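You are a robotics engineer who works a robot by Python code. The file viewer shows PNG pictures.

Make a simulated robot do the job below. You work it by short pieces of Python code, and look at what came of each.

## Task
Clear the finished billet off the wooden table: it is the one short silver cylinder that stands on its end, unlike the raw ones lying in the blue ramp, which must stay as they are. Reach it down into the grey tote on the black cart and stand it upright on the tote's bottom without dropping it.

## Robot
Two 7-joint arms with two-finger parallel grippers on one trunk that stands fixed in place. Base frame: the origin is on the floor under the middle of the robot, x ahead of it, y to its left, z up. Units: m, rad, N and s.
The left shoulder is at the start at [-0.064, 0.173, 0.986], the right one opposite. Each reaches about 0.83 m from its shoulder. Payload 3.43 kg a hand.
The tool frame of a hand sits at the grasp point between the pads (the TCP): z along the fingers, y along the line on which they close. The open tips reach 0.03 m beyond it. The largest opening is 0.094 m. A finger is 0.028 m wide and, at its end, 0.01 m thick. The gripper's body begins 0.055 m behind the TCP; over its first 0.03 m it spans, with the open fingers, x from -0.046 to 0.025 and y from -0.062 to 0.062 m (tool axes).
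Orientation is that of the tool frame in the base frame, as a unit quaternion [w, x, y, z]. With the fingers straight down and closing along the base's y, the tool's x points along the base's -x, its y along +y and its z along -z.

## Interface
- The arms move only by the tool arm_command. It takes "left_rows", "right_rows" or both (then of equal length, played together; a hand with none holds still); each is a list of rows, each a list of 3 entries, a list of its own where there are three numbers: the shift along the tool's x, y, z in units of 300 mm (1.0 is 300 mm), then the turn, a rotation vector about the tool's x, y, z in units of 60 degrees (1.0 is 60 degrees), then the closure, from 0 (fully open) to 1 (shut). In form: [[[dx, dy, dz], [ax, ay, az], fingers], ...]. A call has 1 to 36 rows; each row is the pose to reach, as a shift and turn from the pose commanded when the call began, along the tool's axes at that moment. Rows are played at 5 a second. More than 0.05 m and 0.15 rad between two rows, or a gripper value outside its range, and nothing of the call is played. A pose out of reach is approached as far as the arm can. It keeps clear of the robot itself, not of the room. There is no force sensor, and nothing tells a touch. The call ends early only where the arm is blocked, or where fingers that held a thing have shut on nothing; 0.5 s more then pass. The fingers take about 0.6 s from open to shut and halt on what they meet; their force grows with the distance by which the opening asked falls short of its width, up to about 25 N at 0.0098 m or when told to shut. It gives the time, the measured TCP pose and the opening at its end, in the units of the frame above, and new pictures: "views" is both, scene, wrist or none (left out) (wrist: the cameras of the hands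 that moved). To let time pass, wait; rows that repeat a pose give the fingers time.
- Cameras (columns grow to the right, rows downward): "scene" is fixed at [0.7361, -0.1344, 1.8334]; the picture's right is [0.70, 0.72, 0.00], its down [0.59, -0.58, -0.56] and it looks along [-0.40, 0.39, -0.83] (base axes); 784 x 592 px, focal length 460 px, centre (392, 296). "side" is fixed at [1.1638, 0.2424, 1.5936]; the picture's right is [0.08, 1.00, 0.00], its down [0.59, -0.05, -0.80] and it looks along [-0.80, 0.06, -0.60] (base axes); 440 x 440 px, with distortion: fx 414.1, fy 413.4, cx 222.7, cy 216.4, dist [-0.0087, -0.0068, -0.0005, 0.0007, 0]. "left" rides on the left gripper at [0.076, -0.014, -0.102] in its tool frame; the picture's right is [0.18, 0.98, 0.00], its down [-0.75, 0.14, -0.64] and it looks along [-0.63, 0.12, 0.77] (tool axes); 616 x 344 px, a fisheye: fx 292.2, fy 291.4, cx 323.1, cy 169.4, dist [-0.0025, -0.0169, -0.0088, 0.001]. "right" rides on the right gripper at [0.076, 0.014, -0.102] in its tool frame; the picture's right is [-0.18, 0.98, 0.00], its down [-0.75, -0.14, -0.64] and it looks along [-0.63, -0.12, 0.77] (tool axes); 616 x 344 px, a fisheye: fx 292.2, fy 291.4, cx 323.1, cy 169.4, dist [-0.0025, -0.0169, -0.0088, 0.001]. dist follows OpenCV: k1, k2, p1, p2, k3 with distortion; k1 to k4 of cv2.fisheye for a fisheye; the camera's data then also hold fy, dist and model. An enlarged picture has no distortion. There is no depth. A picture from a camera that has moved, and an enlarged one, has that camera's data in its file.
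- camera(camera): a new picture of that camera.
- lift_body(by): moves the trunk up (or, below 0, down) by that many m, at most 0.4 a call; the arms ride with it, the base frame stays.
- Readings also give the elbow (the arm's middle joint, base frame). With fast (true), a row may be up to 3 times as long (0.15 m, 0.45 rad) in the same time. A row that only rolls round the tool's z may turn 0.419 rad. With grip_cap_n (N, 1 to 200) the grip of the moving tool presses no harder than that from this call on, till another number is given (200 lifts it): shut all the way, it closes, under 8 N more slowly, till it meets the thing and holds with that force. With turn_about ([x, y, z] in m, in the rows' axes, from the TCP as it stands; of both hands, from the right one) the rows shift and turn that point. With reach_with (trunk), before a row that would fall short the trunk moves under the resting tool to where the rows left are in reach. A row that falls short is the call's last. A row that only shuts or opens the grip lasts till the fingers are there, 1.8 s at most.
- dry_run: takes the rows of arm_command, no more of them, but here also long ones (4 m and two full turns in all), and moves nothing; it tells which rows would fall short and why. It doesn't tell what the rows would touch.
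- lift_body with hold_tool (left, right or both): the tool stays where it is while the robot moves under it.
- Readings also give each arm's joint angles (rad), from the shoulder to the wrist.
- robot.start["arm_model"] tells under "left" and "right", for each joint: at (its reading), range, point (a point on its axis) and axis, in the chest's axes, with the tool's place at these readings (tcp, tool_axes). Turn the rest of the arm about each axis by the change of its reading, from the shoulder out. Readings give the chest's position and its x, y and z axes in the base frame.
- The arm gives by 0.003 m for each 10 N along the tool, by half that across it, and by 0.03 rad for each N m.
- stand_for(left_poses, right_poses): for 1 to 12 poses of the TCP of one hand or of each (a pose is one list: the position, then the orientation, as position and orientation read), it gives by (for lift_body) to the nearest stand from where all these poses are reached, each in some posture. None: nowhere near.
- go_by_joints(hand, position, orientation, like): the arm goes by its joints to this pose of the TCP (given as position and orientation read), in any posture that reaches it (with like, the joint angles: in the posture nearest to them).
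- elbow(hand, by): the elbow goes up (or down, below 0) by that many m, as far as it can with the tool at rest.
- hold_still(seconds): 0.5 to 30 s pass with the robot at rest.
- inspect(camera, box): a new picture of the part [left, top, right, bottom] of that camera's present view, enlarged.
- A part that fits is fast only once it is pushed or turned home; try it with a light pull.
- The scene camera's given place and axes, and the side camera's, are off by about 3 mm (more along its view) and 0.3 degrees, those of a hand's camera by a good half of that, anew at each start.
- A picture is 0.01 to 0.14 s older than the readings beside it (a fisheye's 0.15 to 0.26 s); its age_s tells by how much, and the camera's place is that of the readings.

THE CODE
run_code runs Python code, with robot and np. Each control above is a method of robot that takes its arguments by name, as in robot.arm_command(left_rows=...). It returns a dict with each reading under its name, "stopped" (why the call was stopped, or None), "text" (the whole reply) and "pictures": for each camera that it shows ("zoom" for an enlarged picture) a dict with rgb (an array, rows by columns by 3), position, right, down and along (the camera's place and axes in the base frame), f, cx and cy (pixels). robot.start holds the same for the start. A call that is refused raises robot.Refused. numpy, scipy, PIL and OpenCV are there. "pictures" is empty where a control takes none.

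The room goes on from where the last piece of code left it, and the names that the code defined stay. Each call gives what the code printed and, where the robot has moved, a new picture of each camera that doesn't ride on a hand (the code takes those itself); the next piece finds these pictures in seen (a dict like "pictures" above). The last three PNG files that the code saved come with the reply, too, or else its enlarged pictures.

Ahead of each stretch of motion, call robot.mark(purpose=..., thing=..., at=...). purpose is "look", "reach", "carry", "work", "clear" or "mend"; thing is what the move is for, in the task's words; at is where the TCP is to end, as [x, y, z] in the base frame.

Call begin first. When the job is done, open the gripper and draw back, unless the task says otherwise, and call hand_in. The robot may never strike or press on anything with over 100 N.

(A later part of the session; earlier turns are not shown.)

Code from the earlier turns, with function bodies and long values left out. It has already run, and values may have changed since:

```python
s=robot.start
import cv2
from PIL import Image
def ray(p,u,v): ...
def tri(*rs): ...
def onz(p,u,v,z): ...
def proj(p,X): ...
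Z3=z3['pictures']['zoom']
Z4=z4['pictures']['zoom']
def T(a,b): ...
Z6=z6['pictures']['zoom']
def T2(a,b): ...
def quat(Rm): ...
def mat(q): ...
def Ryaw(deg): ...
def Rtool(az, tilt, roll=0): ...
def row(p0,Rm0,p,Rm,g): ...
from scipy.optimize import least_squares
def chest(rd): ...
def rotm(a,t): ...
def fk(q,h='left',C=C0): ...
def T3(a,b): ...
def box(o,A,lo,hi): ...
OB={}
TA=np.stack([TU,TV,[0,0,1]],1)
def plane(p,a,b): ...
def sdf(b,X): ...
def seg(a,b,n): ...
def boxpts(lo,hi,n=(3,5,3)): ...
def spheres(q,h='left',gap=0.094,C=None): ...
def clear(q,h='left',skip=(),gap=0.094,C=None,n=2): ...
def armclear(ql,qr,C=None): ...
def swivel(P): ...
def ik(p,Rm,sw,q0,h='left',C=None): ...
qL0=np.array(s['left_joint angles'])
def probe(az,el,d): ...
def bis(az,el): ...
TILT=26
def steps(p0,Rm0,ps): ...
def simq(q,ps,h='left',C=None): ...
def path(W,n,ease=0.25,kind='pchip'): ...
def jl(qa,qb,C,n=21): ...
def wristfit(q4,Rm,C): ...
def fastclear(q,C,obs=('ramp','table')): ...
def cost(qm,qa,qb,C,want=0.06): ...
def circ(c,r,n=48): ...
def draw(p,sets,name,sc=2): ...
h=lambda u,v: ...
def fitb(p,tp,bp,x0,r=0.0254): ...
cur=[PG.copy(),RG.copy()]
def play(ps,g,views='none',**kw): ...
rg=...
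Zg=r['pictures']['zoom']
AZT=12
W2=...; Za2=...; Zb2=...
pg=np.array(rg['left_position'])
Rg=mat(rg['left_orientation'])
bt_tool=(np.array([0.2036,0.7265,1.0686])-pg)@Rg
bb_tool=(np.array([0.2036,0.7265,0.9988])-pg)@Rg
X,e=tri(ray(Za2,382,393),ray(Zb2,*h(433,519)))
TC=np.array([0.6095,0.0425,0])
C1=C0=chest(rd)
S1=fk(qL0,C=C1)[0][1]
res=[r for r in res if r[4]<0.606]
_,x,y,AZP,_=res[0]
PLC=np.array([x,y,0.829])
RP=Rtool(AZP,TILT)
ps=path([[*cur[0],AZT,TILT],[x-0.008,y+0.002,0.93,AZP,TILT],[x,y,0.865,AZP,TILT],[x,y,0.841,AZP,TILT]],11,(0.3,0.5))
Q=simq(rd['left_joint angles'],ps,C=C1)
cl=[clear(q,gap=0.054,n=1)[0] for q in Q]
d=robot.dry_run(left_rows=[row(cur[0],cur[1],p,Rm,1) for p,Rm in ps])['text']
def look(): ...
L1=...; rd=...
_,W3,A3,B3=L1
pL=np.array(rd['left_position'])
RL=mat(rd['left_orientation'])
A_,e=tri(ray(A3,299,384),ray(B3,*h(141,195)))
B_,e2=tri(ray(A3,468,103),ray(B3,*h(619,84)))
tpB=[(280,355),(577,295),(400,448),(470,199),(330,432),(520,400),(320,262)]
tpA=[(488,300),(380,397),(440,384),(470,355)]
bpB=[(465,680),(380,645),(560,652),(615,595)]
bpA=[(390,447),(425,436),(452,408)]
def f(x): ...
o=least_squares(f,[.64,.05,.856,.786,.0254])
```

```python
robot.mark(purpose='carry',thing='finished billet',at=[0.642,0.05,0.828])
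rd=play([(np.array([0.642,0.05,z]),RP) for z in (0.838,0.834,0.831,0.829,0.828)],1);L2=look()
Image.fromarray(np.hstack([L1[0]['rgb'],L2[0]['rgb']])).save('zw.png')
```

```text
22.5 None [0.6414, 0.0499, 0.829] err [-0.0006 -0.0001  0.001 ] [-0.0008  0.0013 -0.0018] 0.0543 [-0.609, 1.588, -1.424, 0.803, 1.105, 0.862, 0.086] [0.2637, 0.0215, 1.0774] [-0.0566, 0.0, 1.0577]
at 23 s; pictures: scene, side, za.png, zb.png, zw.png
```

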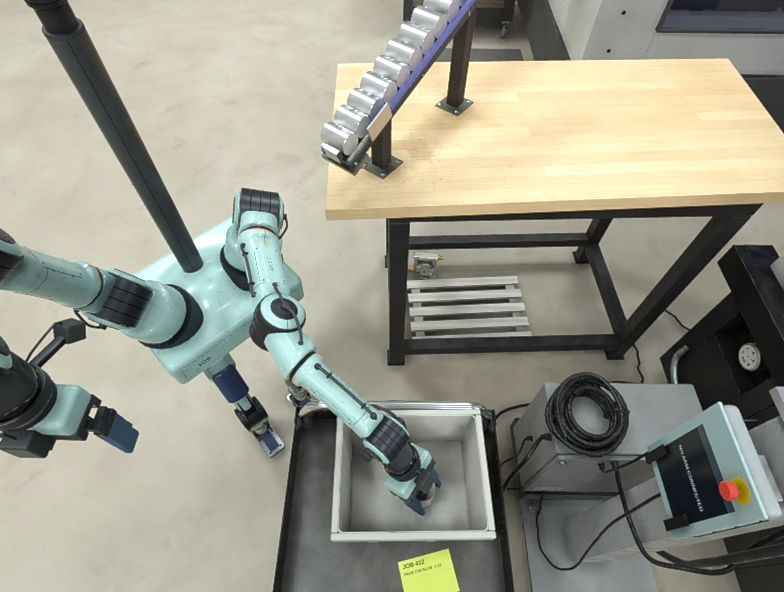

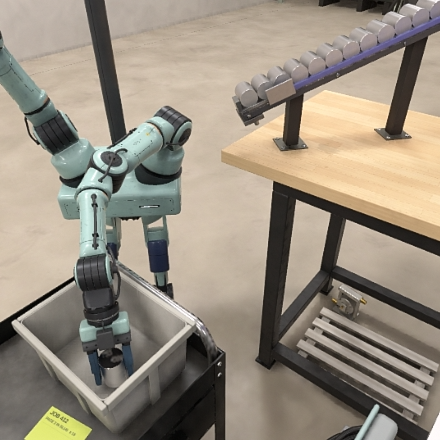

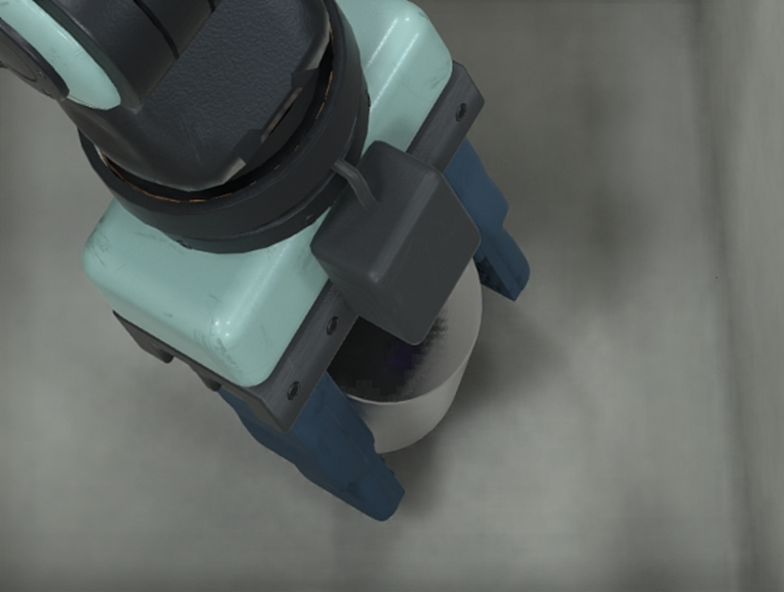

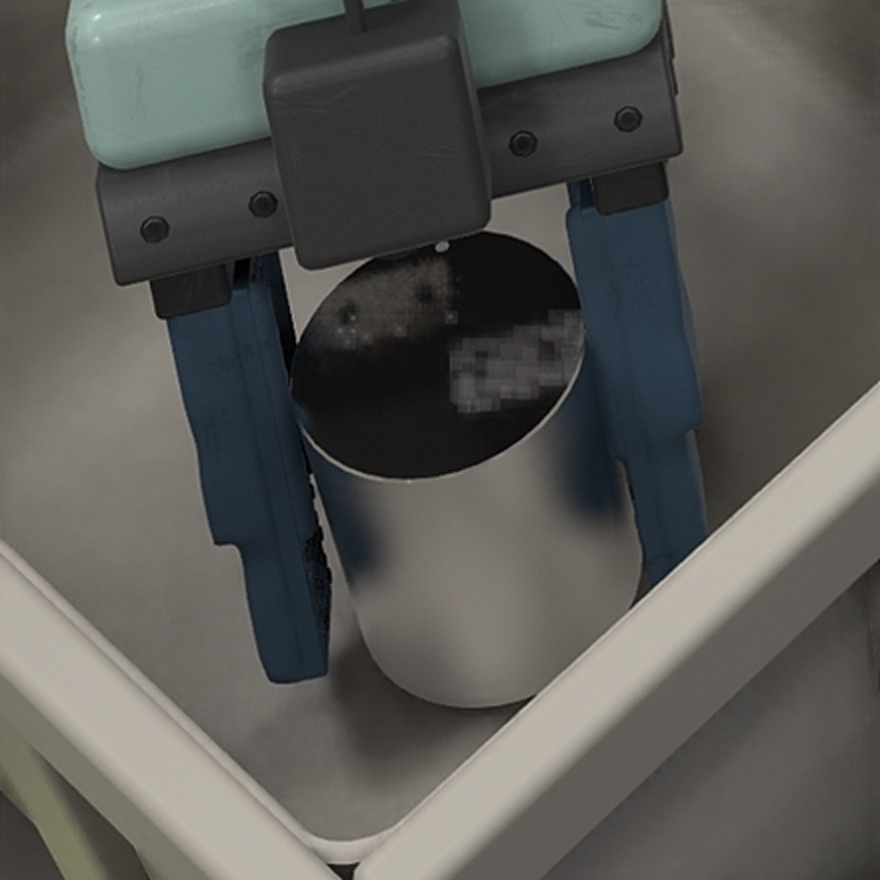

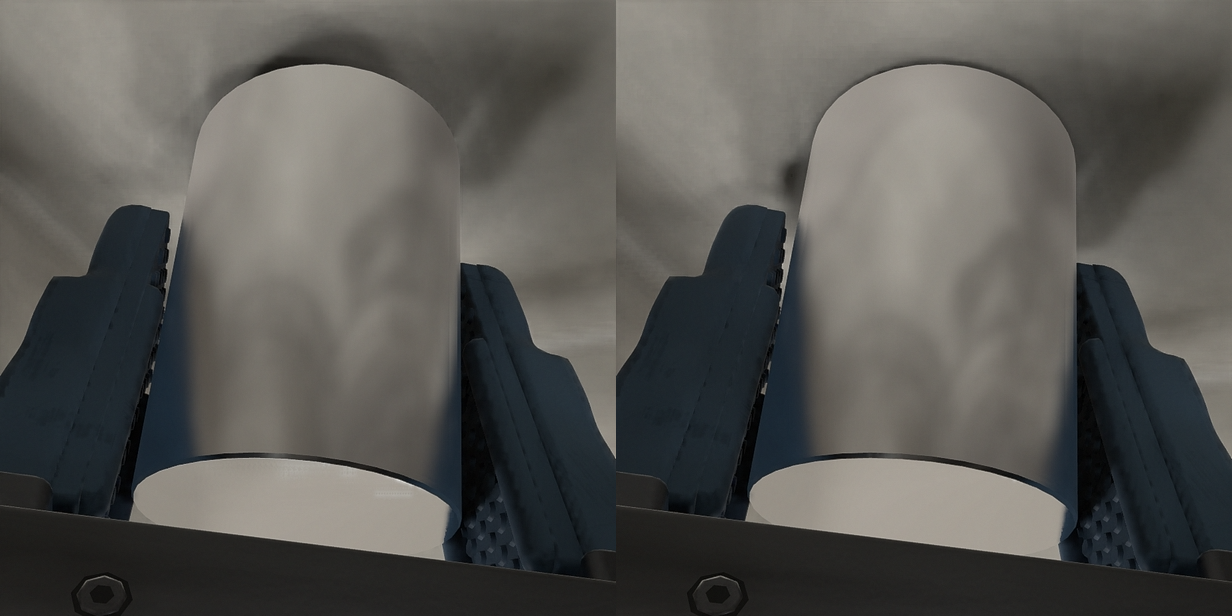

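```python
_,W4,A4,B4=L2
def track(I,J,pt,guess,w=12,sr=8):
    g=lambda x:cv2.resize(cv2.cvtColor(x,cv2.COLOR_RGB2GRAY),None,fx=6,fy=6,interpolation=cv2.INTER_CUBIC)
    u,v=map(int,pt);a,b=map(int,guess)
    m=cv2.matchTemplate(g(J[b-w-sr:b+w+sr,a-w-sr:a+w+sr]),g(I[v-w:v+w,u-w:u+w]),cv2.TM_CCOEFF_NORMED)
    _,mx,_,l=cv2.minMaxLoc(m);return (a-sr+l[0]/6+pt[0]-u,b-sr+l[1]/6+pt[1]-v)
for a,b,a2,b2 in (((299,384),h(141,195),(293,390),h(154,229)),((468,103),h(619,84),(461,112),h(627,118))):
    X0,_=tri(ray(A3,*a),ray(B3,*b));X1,e=tri(ray(A4,*track(A3['rgb'],A4['rgb'],a,a2)),ray(B4,*track(B3['rgb'],B4['rgb'],b,b2)));print(X1-X0,e)
cr=lambda p:cv2.resize(p['rgb'][30:150,180:480],None,fx=3.5,fy=3.5,interpolation=cv2.INTER_CUBIC)
Image.fromarray(np.vstack([cr(Zg),cr(L1[0]),cr(L2[0])])).save('zw.png')
```

```text
[-0.0011 -0.0002 -0.011 ] [0.00044463875436330107, 0.000444638754363278]
[-0.0011 -0.0001 -0.011 ] [0.00027895953053056074, 0.0002789595305306656]
at 23 s; pictures: zw.png
```

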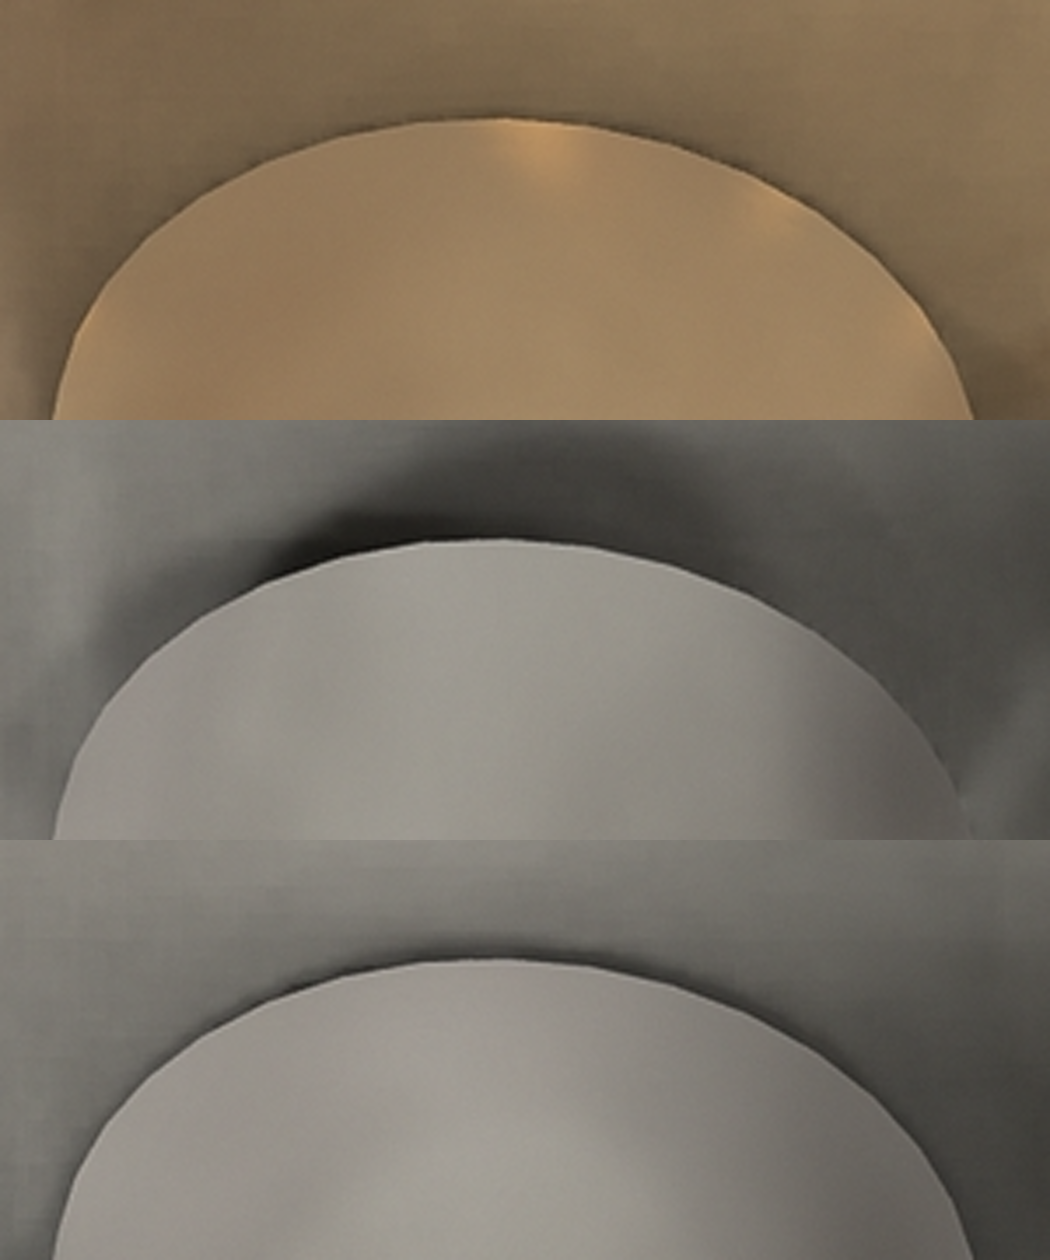

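```python
robot.mark(purpose='carry',thing='finished billet',at=[0.642,0.05,0.8255])
rd=play([(np.array([0.642,0.05,z]),RP) for z in (0.8262,0.8255)],1);L3=look()
_,W5,A5,B5=L3
for a,b in (((293,390),h(154,229)),((461,112),h(627,118))):
    X0,_=tri(ray(A4,*a),ray(B4,*b));X1,e=tri(ray(A5,*track(A4['rgb'],A5['rgb'],a,a)),ray(B5,*track(B4['rgb'],B5['rgb'],b,(b[0]+1,b[1]+3))));print(X1-X0,e)
Image.fromarray(np.vstack([cr(Zg),cr(L2[0]),cr(L3[0])])).save('zw.png')
```

```text
23.0 None [0.6415, 0.05, 0.8289] err [-0.0005  0.      0.0034] [-0.0018 -0.0027 -0.0043] 0.0543 [-0.611, 1.588, -1.419, 0.806, 1.105, 0.859, 0.082] [0.2626, 0.0228, 1.0762] [-0.0565, -0.0001, 1.0578]
[-0.0001  0.0003  0.    ] [0.0003689264245423206, 0.0003689264245424088]
[-0.0001  0.0003 -0.0002] [0.00022067570749076775, 0.00022067570749085996]
at 23 s; pictures: scene, side, za.png, zb.png, zw.png
```

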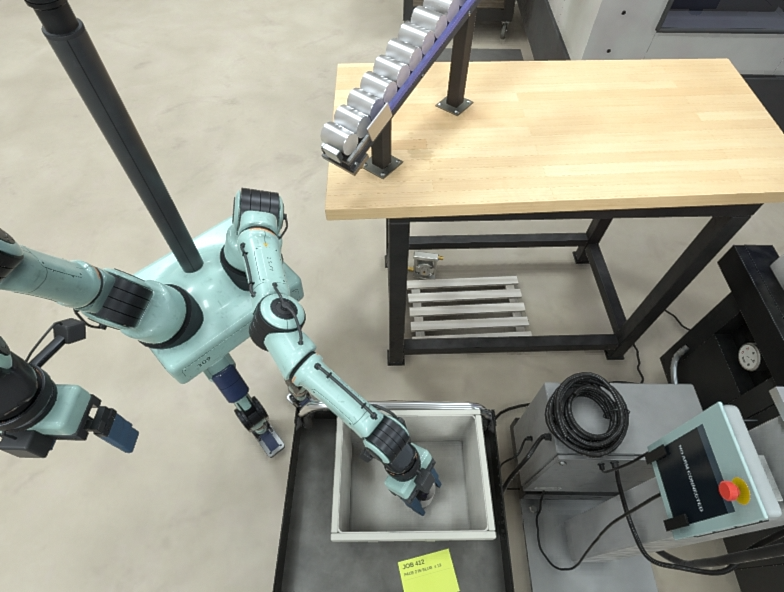

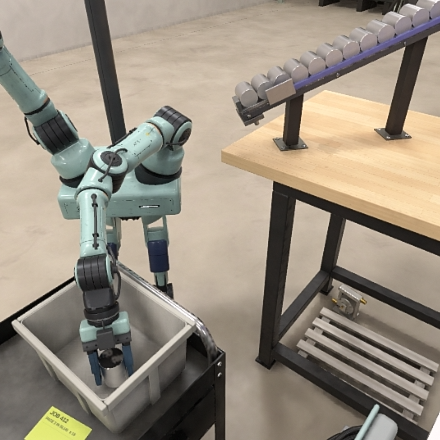

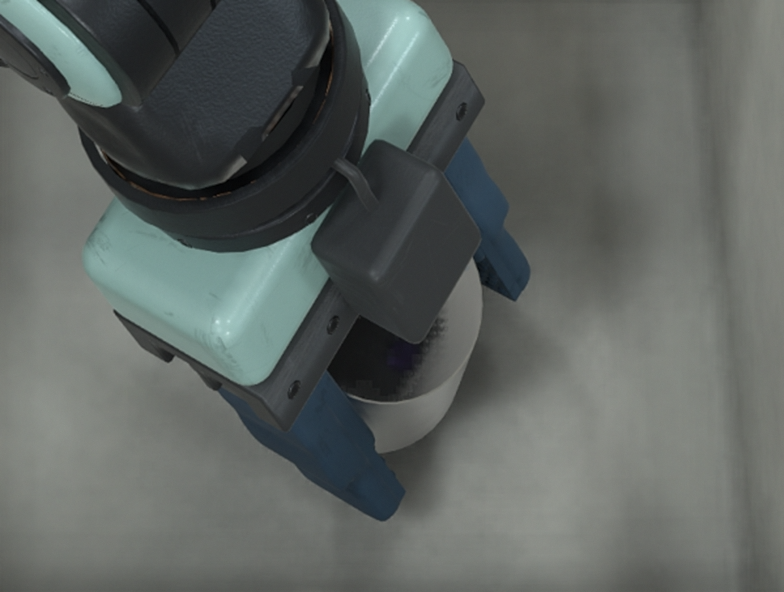

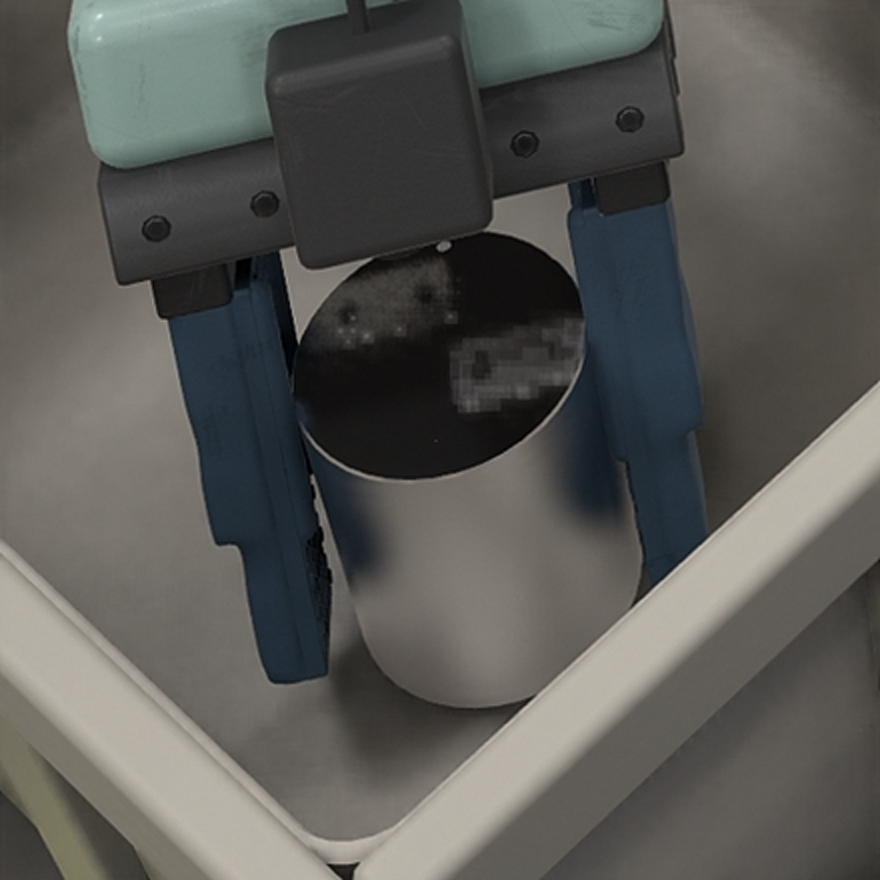

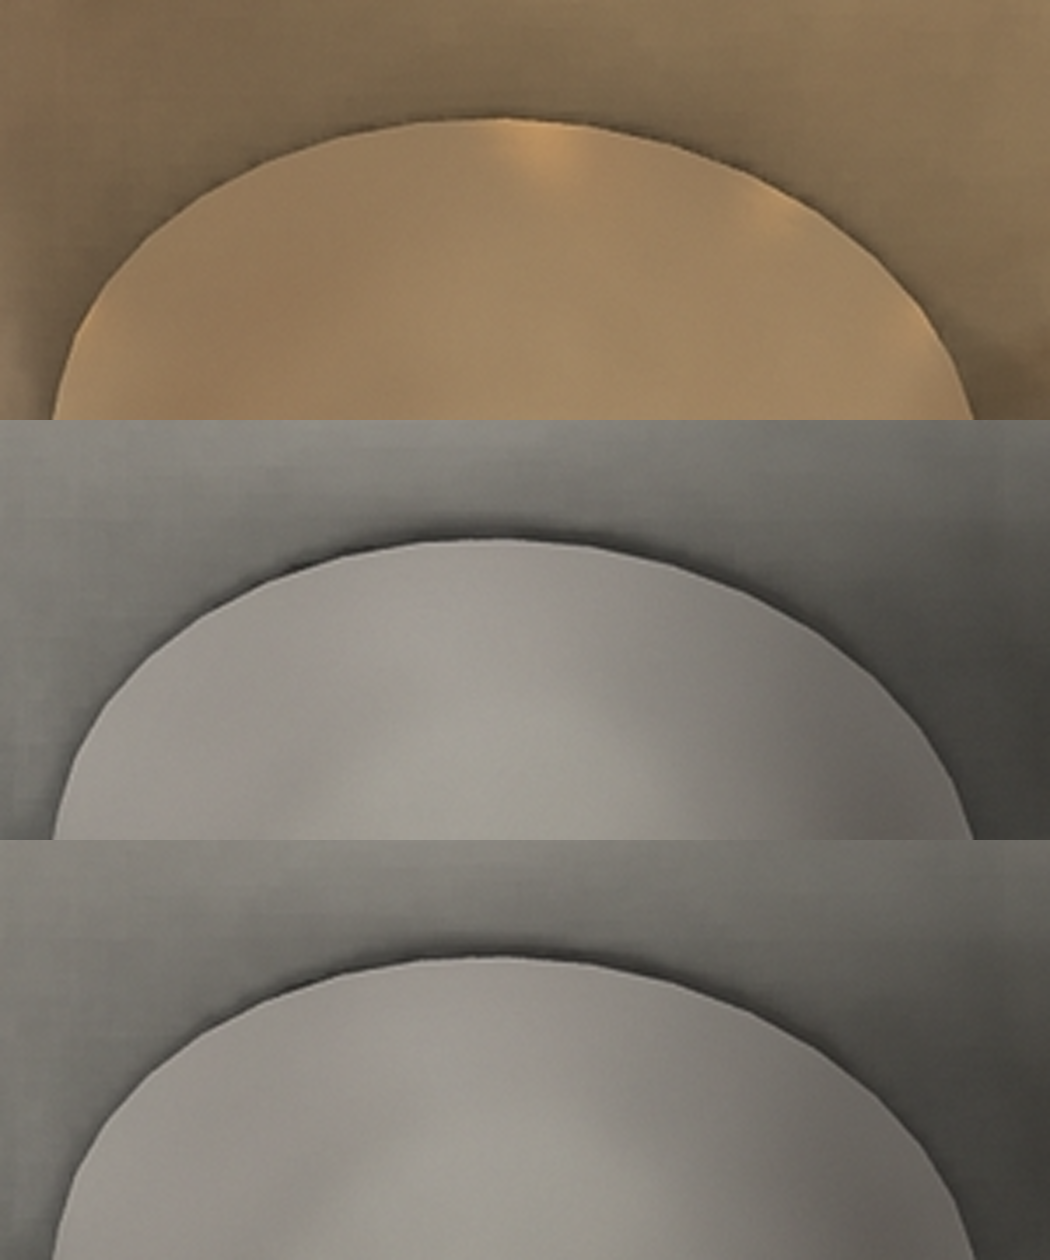

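```python
END=[0.595,0.055,1.04]
ps=path([[0.642,0.05,0.8255,AZP,TILT],[0.640,0.05,0.88,AZP,TILT],[0.628,0.052,0.95,AZP,TILT],[*END,AZP,TILT]],10,0.4);print(steps(cur[0],cur[1],ps))
Q=simq(rd['left_joint angles'],ps,C=C1);cl=[clear(q,gap=0.08,n=1)[0] for q in Q];print(min(cl))
robot.mark(purpose='clear',thing='finished billet',at=END)
rd=play([(cur[0],cur[1])],0.15)
if rd['left_finger_gap']>0.07 and min(cl)[0]>0.015:
    rd=play(ps,0.15)
    L4=look()
```

```text
(np.float64(0.031236789717163174), 0.0)
(0.025, 'fing', 'w2')
23.6 None [0.6413, 0.0521, 0.8256] err [-0.0007  0.0021  0.0001] [-0.0018 -0.0027 -0.0043] 0.0796 [-0.611, 1.592, -1.415, 0.813, 1.108, 0.85, 0.079] [0.2639, 0.0221, 1.0729] [-0.0566, 0.0, 1.0577]
26.2 None [0.5953, 0.0533, 1.0426] err [ 0.0003 -0.0017  0.0026] [-0.0018 -0.0027 -0.0043] 0.0796 [-0.883, 1.265, -1.566, 1.028, 0.976, 1.124, 0.003] [0.2104, 0.0034, 1.2019] [-0.0562, 0.0, 1.0581]
at 26 s; pictures: scene, side, l.png, za.png, zb.png
```

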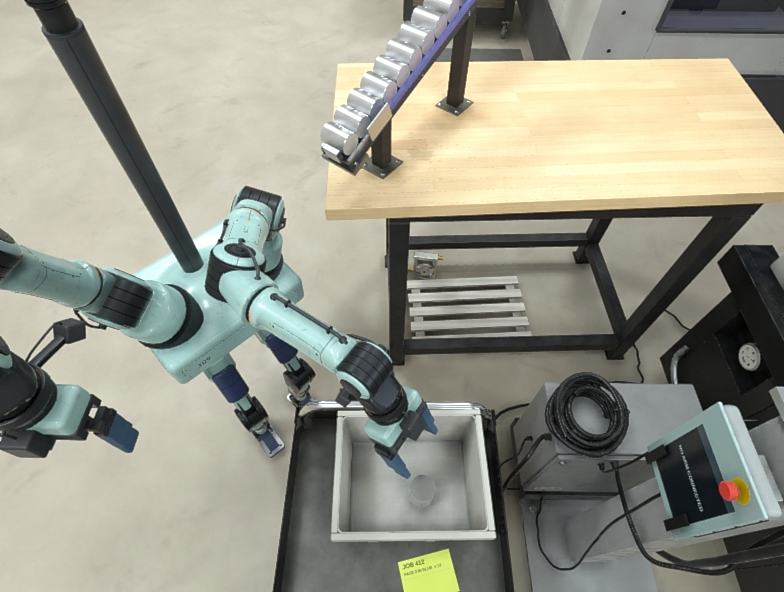

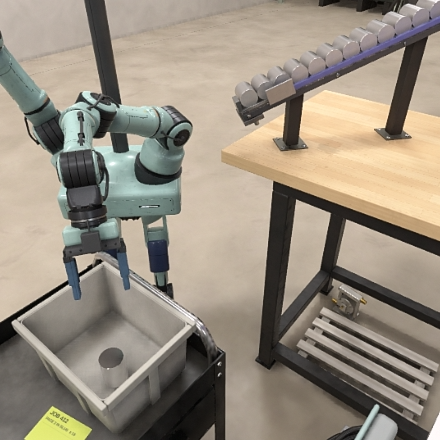

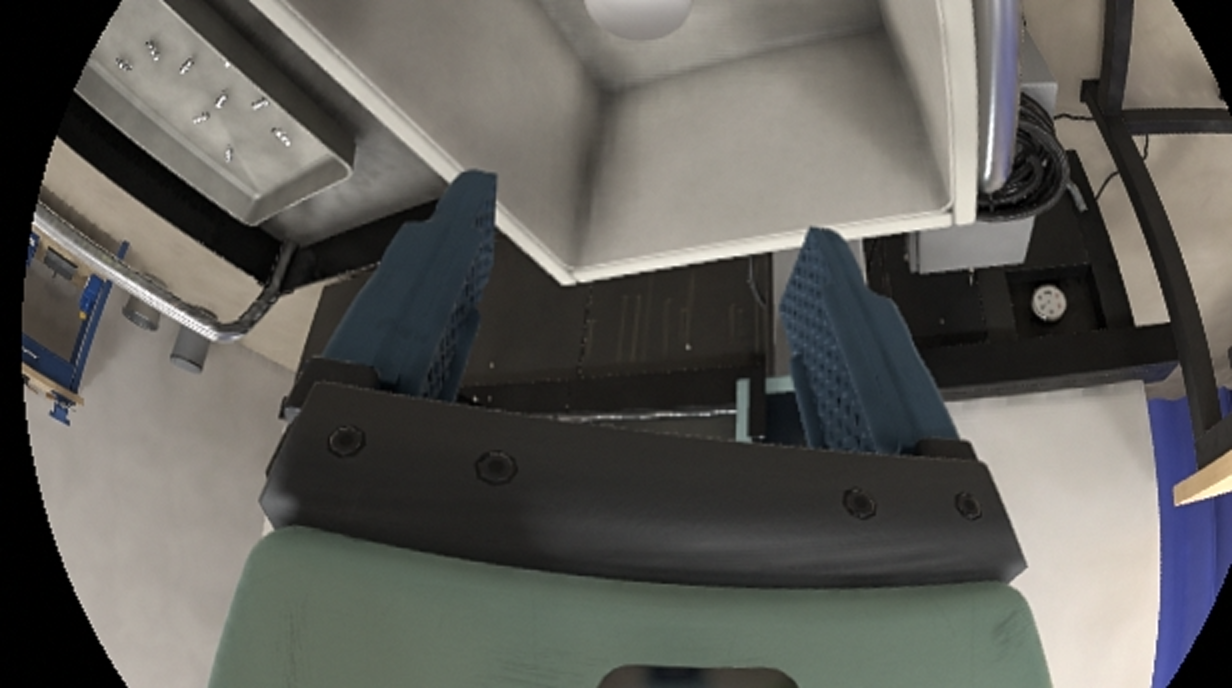

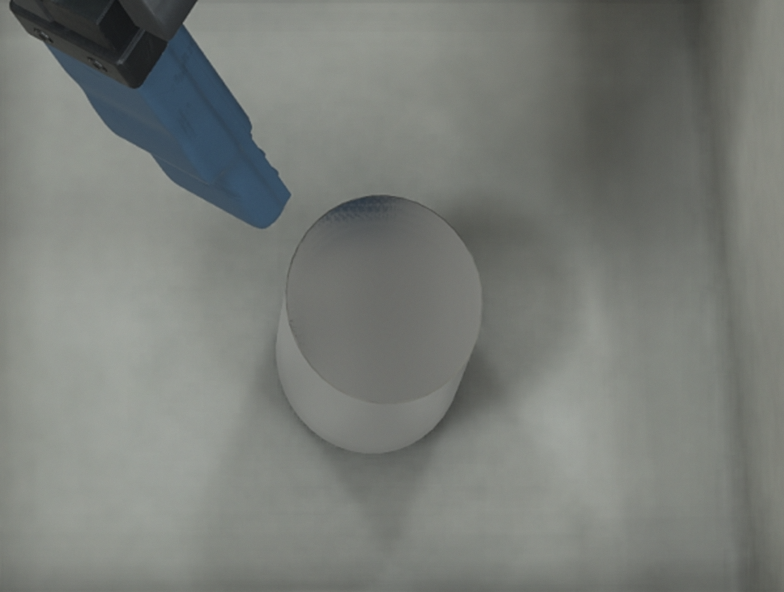

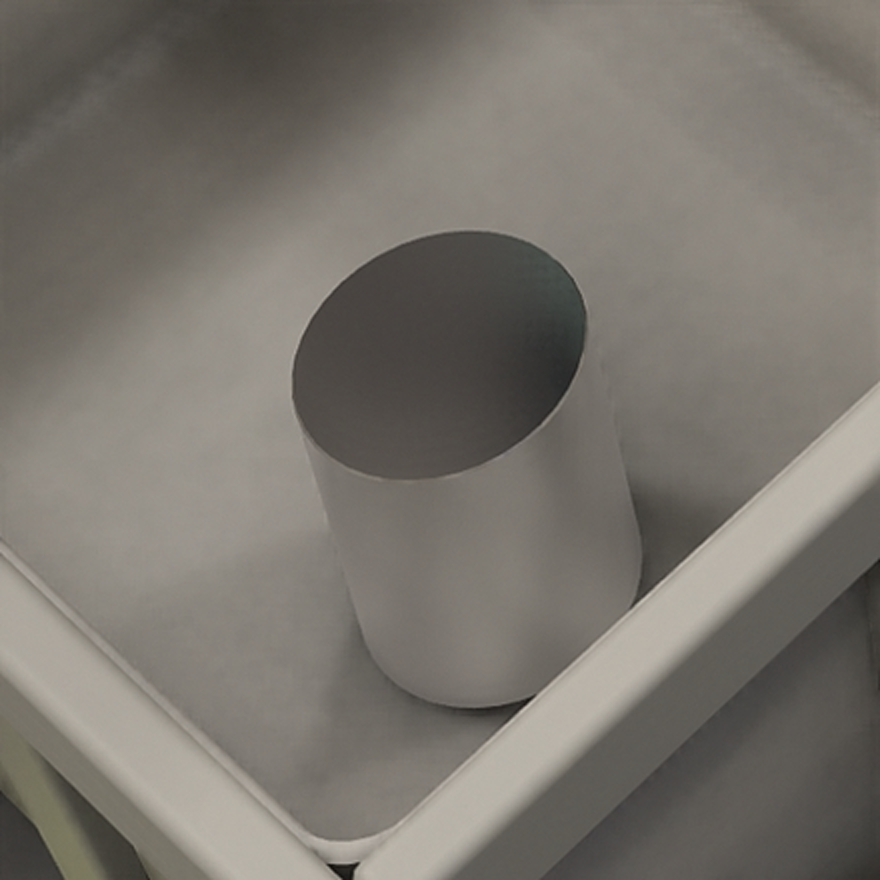

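```python
E6=robot.inspect(camera='side',box=[210,0,440,230])['pictures']['zoom'];E4=robot.inspect(camera='side',box=[0,230,230,440])['pictures']['zoom']
Image.fromarray(np.vstack([np.hstack([Z6['rgb'],E6['rgb']]),np.hstack([Z4['rgb'],E4['rgb']])])).save('cmp.png')
```

```text
at 26 s; pictures: cmp.png
```

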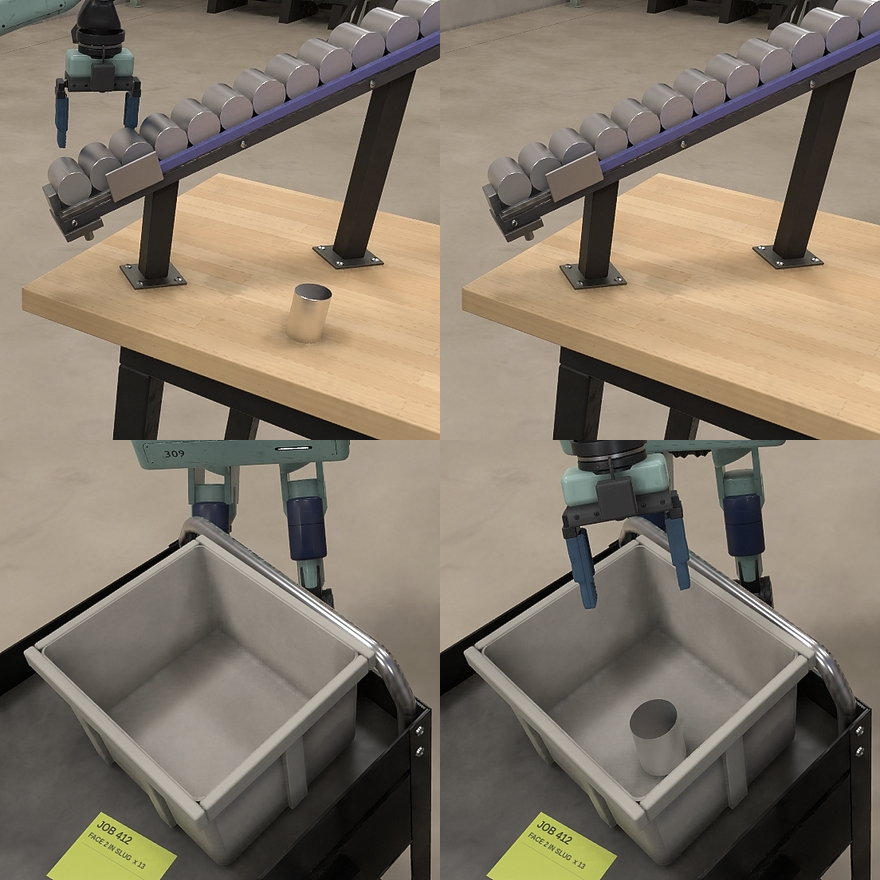

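Request:
hand_in()

```text
Handed in.
```

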